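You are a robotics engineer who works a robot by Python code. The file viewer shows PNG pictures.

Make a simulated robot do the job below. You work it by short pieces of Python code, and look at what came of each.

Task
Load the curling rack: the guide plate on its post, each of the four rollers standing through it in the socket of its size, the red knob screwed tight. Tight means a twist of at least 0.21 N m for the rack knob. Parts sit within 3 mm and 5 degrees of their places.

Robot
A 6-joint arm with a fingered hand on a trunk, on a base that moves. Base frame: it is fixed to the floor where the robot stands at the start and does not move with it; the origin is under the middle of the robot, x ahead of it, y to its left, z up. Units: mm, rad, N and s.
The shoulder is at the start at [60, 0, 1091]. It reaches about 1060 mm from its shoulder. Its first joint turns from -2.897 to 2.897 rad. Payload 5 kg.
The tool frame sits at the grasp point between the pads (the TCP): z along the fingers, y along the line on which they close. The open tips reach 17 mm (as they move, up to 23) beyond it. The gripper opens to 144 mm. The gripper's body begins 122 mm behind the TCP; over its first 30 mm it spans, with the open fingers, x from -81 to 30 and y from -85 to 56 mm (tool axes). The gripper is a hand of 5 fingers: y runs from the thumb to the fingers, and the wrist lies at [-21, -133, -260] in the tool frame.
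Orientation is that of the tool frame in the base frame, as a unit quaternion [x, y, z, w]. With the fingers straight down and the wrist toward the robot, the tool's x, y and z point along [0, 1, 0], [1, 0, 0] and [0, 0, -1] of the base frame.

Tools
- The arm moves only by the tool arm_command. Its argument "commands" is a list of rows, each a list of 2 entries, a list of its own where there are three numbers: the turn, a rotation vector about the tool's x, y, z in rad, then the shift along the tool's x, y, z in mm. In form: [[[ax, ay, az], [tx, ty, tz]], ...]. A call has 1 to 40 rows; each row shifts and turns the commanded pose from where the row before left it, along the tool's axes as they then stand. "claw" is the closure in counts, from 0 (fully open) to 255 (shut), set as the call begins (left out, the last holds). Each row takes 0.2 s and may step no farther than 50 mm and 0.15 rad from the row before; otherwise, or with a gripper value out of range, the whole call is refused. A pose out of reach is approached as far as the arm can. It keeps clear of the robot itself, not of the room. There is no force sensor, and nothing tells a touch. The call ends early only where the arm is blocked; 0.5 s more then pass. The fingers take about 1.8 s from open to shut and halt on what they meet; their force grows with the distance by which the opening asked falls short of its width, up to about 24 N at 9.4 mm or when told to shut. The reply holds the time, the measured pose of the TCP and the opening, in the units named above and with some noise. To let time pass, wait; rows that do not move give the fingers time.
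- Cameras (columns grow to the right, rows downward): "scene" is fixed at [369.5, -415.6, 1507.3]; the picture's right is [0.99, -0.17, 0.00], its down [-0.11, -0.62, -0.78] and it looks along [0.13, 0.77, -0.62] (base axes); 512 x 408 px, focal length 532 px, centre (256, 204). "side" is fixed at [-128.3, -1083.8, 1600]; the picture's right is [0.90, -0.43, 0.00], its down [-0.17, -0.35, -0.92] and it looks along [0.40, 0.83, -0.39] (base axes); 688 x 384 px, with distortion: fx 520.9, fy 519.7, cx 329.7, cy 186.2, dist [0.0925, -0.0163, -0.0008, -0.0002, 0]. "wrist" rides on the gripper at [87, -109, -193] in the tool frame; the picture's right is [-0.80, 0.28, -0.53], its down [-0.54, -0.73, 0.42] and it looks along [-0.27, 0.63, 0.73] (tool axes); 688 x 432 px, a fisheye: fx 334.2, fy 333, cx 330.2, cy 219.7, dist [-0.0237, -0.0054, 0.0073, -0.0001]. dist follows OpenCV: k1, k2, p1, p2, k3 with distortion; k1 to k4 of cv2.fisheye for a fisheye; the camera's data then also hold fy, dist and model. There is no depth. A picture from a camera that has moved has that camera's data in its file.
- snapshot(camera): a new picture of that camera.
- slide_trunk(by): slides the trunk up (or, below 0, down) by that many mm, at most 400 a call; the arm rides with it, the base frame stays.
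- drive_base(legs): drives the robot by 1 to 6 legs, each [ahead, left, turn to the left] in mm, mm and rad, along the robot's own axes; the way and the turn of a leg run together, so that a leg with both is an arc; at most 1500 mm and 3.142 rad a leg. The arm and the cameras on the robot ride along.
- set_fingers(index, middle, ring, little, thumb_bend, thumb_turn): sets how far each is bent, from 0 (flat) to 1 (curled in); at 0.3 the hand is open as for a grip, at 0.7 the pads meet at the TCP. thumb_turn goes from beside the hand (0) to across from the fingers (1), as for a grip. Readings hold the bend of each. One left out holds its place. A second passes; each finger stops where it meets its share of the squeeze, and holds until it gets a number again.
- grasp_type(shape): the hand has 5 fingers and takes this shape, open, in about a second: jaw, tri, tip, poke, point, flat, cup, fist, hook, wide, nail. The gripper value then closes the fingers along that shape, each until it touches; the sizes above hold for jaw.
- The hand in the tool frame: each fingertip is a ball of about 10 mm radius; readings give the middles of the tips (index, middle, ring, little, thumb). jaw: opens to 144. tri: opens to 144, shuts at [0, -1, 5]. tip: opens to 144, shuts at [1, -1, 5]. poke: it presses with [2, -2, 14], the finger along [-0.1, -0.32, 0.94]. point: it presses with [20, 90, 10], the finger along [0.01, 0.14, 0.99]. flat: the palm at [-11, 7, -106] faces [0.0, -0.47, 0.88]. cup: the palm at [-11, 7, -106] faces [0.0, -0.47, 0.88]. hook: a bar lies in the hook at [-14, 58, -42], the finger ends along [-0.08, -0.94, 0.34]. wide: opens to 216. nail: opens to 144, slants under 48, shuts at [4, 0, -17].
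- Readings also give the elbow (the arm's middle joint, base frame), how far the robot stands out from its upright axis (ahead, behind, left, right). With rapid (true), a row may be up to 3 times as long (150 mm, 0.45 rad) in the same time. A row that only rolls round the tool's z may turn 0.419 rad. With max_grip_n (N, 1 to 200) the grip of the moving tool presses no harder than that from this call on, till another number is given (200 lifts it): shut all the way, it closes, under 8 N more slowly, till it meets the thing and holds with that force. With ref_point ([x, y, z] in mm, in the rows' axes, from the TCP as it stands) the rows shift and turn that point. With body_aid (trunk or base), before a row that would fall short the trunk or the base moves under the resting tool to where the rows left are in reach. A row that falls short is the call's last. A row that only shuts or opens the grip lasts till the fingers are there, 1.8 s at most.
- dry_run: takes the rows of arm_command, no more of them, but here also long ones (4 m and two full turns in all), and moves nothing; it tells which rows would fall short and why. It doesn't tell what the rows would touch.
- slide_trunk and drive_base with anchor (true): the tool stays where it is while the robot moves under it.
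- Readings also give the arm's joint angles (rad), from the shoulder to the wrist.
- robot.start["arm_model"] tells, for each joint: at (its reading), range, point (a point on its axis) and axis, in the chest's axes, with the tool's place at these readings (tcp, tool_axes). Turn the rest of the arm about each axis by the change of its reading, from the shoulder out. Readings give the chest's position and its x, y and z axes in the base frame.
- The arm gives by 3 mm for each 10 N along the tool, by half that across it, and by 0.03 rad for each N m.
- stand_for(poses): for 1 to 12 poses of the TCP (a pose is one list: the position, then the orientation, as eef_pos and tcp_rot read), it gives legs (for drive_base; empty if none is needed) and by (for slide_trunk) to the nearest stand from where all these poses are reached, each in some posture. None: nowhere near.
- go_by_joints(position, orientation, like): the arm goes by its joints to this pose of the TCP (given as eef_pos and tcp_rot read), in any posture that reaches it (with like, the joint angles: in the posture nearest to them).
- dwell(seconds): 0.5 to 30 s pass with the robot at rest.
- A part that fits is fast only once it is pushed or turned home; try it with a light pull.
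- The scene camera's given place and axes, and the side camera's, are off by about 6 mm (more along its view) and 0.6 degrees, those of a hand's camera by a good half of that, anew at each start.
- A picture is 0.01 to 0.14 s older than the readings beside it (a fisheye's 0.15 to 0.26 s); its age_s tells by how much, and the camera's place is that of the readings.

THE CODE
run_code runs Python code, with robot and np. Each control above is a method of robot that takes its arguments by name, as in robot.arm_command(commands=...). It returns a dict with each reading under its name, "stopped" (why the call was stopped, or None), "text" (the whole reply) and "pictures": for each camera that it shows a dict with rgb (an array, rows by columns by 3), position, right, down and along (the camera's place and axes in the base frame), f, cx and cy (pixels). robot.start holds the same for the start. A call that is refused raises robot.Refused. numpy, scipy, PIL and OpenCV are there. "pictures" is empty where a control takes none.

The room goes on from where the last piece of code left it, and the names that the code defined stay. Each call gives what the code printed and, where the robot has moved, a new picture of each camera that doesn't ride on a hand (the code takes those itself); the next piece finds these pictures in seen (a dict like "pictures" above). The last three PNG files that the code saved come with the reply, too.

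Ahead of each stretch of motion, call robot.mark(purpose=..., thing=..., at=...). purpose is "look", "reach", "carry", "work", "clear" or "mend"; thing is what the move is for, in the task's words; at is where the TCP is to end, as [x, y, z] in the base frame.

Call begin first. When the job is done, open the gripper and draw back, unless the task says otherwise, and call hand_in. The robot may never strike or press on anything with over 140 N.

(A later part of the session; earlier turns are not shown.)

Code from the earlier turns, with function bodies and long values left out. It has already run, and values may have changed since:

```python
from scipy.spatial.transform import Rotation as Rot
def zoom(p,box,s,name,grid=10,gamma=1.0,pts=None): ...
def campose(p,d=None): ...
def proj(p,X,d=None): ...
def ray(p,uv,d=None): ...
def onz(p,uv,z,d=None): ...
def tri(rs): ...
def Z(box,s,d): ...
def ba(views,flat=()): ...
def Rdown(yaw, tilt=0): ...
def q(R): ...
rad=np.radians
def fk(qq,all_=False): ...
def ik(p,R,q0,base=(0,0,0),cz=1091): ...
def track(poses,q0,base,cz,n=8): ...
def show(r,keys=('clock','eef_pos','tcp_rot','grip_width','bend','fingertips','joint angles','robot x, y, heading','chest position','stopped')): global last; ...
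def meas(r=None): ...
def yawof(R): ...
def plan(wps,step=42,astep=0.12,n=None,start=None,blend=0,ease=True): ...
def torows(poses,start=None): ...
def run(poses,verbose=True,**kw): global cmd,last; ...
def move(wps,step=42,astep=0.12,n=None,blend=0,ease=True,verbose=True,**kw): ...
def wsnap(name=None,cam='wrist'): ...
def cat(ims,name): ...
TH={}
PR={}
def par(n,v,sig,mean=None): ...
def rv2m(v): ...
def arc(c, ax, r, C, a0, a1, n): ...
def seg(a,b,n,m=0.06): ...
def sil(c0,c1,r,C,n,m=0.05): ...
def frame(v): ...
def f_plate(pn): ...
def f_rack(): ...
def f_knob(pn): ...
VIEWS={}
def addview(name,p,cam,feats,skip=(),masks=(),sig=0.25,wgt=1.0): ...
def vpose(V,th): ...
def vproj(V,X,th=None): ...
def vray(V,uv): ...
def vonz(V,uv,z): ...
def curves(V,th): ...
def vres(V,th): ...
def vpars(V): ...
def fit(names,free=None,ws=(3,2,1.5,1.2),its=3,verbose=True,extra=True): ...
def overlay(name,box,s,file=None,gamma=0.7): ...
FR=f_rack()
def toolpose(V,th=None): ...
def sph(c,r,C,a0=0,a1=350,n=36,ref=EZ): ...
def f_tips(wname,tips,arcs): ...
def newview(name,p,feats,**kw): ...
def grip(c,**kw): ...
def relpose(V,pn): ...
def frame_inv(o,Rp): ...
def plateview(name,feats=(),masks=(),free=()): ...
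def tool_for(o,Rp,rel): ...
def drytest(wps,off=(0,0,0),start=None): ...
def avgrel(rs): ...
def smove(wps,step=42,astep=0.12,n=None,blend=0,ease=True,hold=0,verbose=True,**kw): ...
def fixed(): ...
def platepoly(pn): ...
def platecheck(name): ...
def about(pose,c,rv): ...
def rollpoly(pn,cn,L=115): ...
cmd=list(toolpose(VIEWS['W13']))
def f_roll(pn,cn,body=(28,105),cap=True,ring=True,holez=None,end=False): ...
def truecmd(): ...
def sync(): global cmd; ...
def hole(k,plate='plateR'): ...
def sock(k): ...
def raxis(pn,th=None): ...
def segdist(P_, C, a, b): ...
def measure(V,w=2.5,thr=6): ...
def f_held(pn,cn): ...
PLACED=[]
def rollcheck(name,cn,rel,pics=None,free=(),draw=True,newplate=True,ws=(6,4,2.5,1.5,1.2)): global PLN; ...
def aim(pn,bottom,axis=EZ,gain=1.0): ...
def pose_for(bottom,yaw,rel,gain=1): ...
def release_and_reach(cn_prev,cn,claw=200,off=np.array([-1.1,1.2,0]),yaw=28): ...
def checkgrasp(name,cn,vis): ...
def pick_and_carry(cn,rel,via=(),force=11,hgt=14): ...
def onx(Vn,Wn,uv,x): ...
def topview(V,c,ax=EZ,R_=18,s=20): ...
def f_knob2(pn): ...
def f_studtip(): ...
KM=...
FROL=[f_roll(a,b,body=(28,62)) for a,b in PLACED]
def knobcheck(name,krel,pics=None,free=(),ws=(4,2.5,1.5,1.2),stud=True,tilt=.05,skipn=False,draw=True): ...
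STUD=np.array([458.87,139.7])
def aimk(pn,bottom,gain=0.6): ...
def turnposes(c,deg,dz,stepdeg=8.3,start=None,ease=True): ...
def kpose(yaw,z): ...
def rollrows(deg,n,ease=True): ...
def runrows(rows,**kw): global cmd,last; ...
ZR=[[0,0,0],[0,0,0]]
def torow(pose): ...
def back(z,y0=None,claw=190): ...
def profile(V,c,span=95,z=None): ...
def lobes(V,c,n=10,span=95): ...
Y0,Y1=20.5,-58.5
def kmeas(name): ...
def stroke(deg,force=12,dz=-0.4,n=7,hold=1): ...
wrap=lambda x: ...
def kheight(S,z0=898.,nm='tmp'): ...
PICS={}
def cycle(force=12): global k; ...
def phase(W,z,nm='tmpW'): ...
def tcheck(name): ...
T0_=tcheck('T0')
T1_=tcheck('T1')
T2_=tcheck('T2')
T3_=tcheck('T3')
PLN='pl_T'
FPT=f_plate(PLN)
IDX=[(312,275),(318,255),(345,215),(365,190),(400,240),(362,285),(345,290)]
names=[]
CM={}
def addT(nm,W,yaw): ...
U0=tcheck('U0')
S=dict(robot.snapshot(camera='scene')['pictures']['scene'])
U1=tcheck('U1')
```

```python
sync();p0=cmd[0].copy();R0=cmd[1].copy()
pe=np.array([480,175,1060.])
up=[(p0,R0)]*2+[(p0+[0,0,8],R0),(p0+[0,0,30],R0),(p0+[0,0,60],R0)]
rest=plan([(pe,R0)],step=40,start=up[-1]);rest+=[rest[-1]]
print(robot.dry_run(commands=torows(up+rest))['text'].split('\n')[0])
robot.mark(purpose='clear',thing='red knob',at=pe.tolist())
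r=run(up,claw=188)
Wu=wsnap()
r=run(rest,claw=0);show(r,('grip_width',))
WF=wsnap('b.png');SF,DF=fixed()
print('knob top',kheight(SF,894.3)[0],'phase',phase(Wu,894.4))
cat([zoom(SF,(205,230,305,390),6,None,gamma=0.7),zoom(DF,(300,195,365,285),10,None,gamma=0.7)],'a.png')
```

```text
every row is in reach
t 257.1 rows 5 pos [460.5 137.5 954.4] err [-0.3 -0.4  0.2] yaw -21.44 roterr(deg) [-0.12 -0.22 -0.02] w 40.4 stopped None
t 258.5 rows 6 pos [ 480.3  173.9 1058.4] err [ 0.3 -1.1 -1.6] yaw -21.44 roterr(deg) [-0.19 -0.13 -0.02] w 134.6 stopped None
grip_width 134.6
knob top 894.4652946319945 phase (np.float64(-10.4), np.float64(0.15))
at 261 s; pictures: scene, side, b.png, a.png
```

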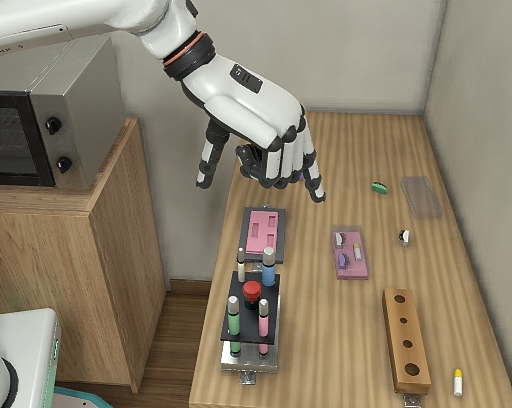

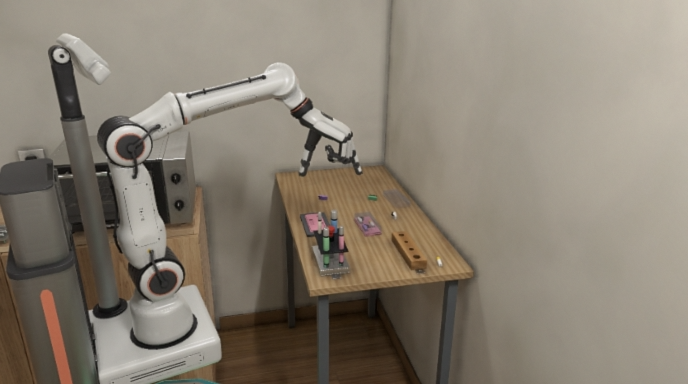

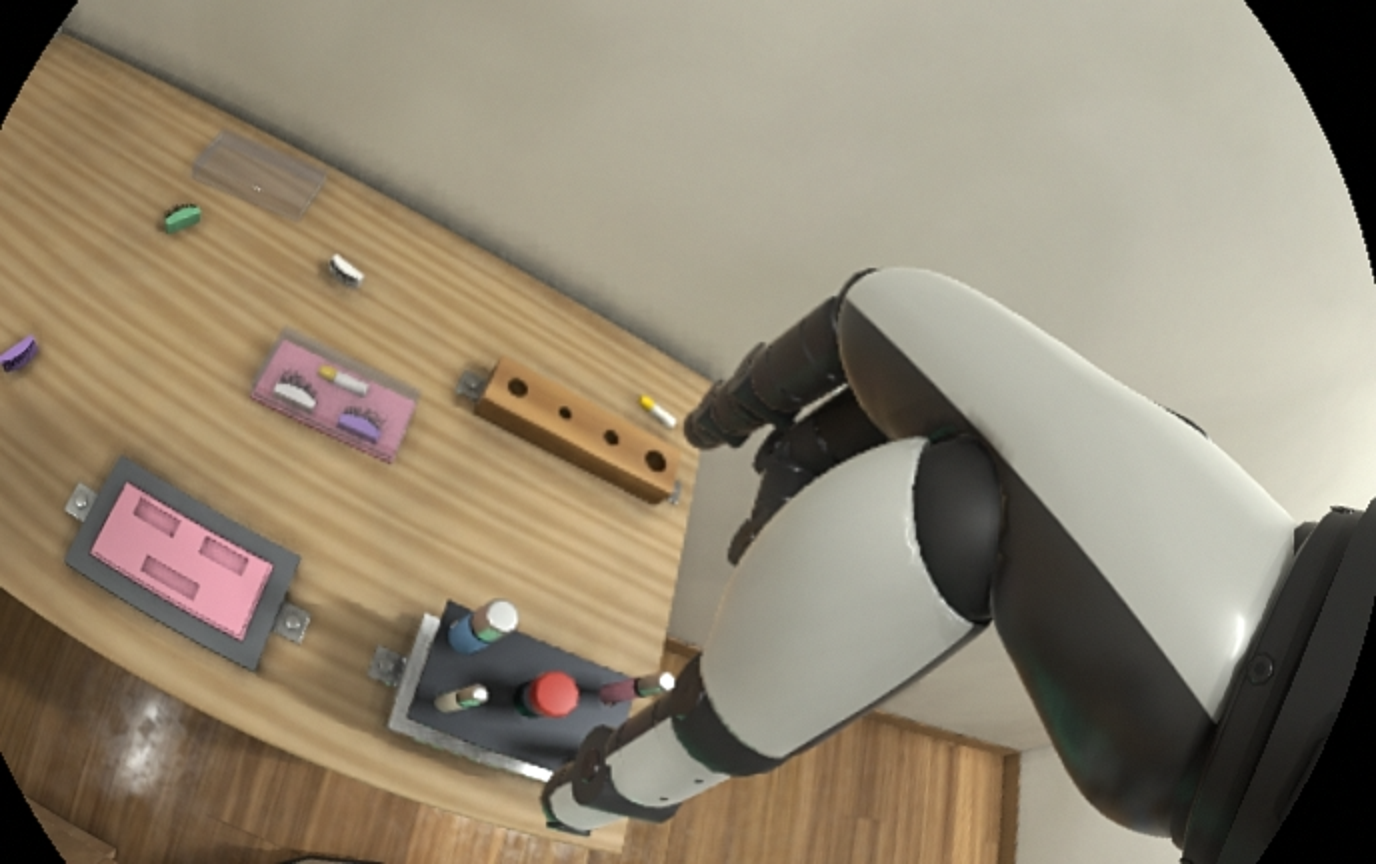

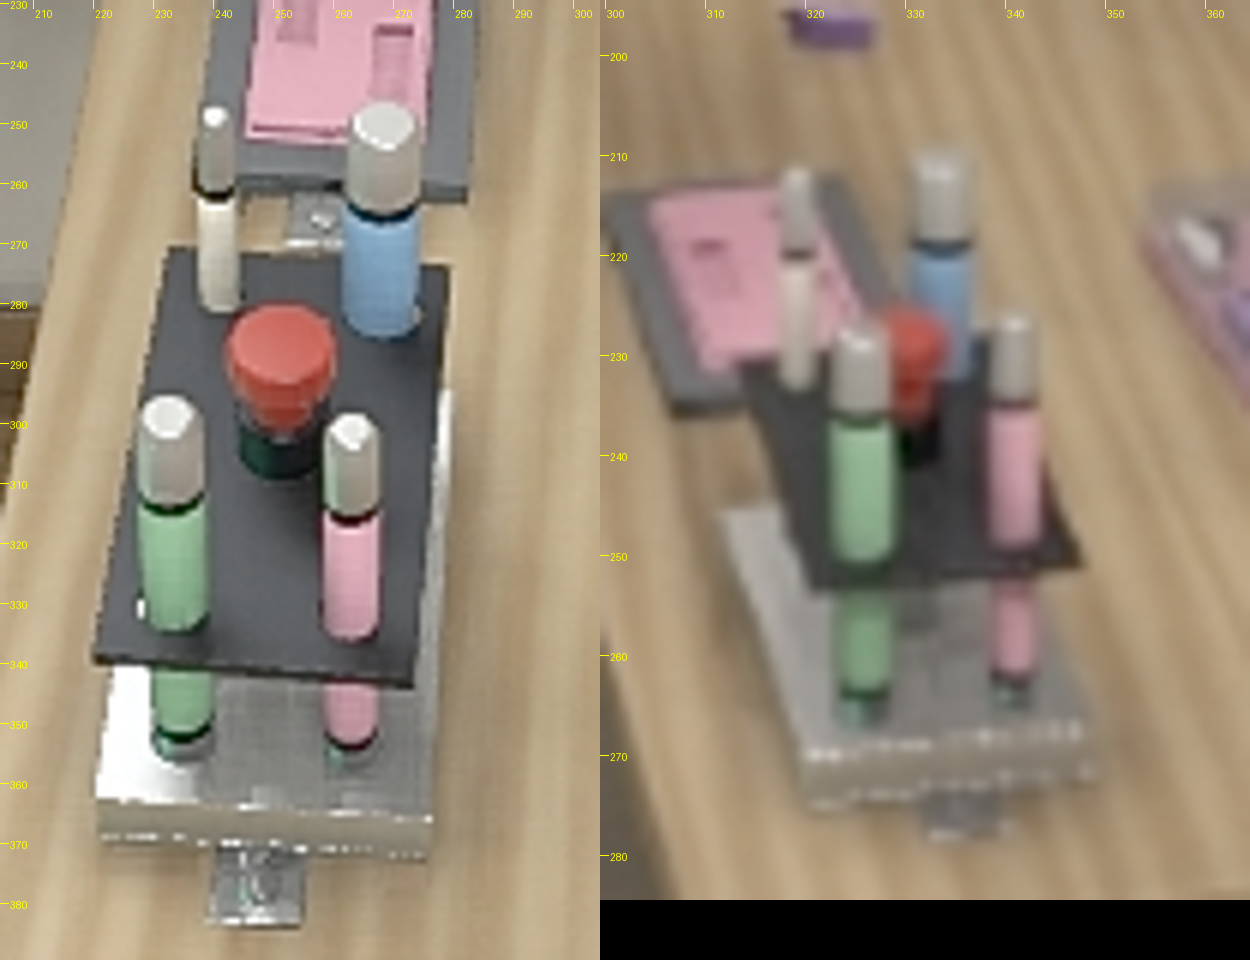

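```python
from PIL import Image
outs={}
for cam in ["scene","side","wrist"]:
    r=robot.snapshot(camera=cam)
    p=r["pictures"][cam]
    outs[cam]=p
    im=Image.fromarray(np.asarray(p["rgb"]).astype(np.uint8))
    im=im.resize((im.width*2,im.height*2),Image.LANCZOS)
    im.save(f"final_{cam}.png")
print(r["text"][:1200])
```

```text
taken
at 265 s; pictures: final_scene.png, final_side.png, final_wrist.png
```

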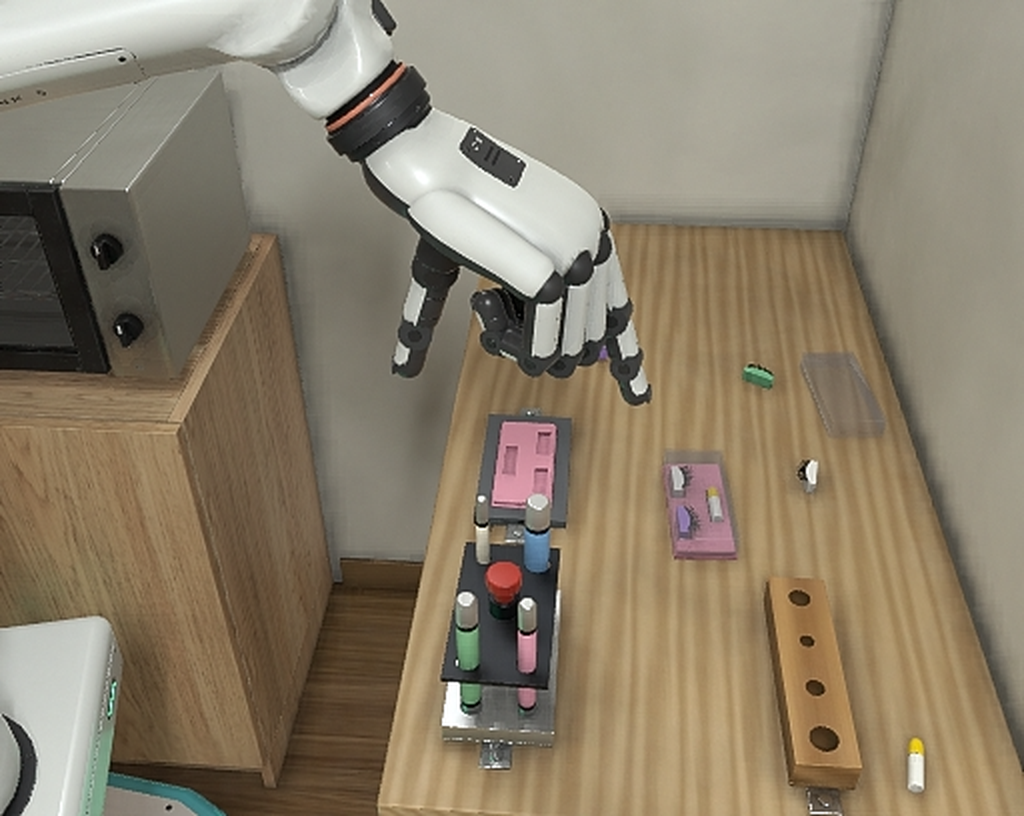

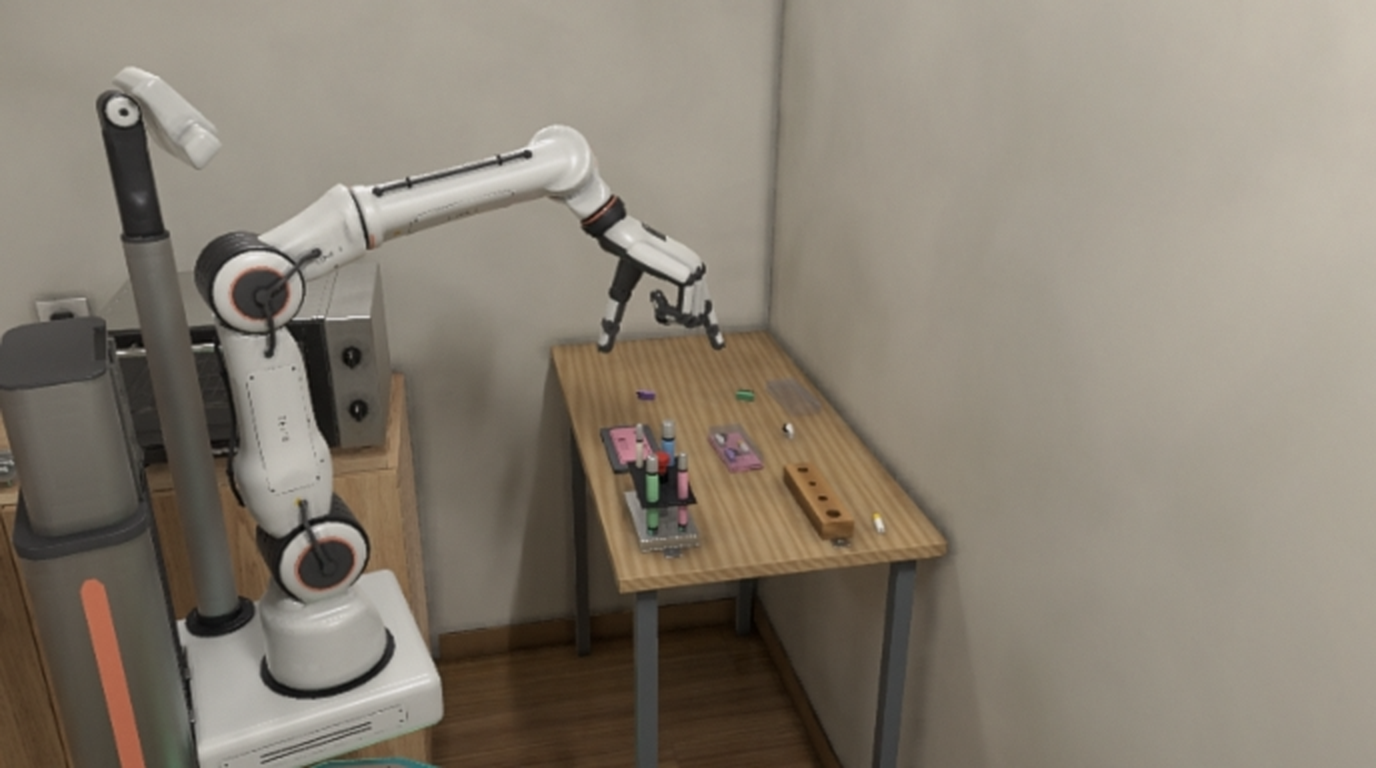

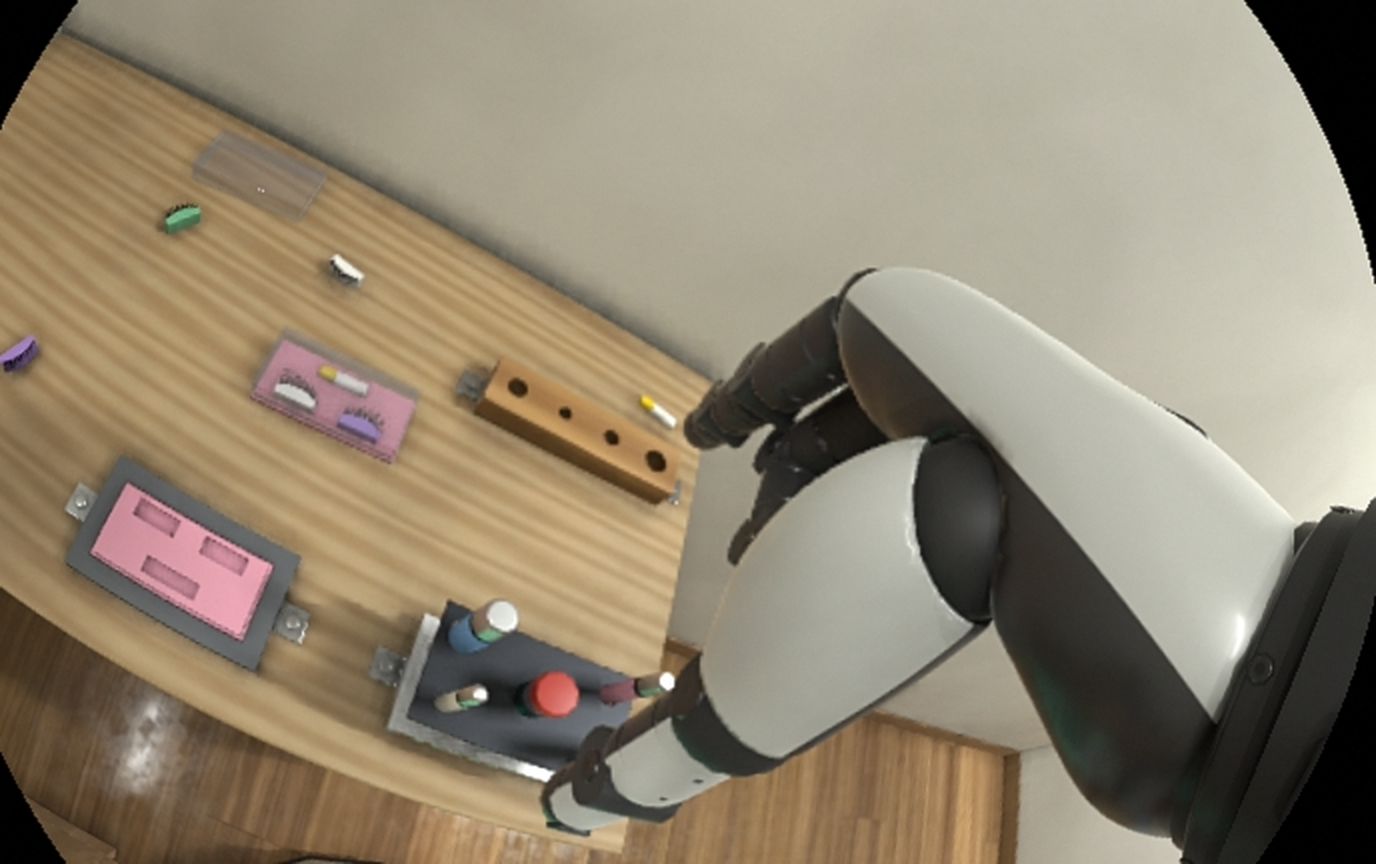

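Request:
hand_in()

```text
Handed in.
```

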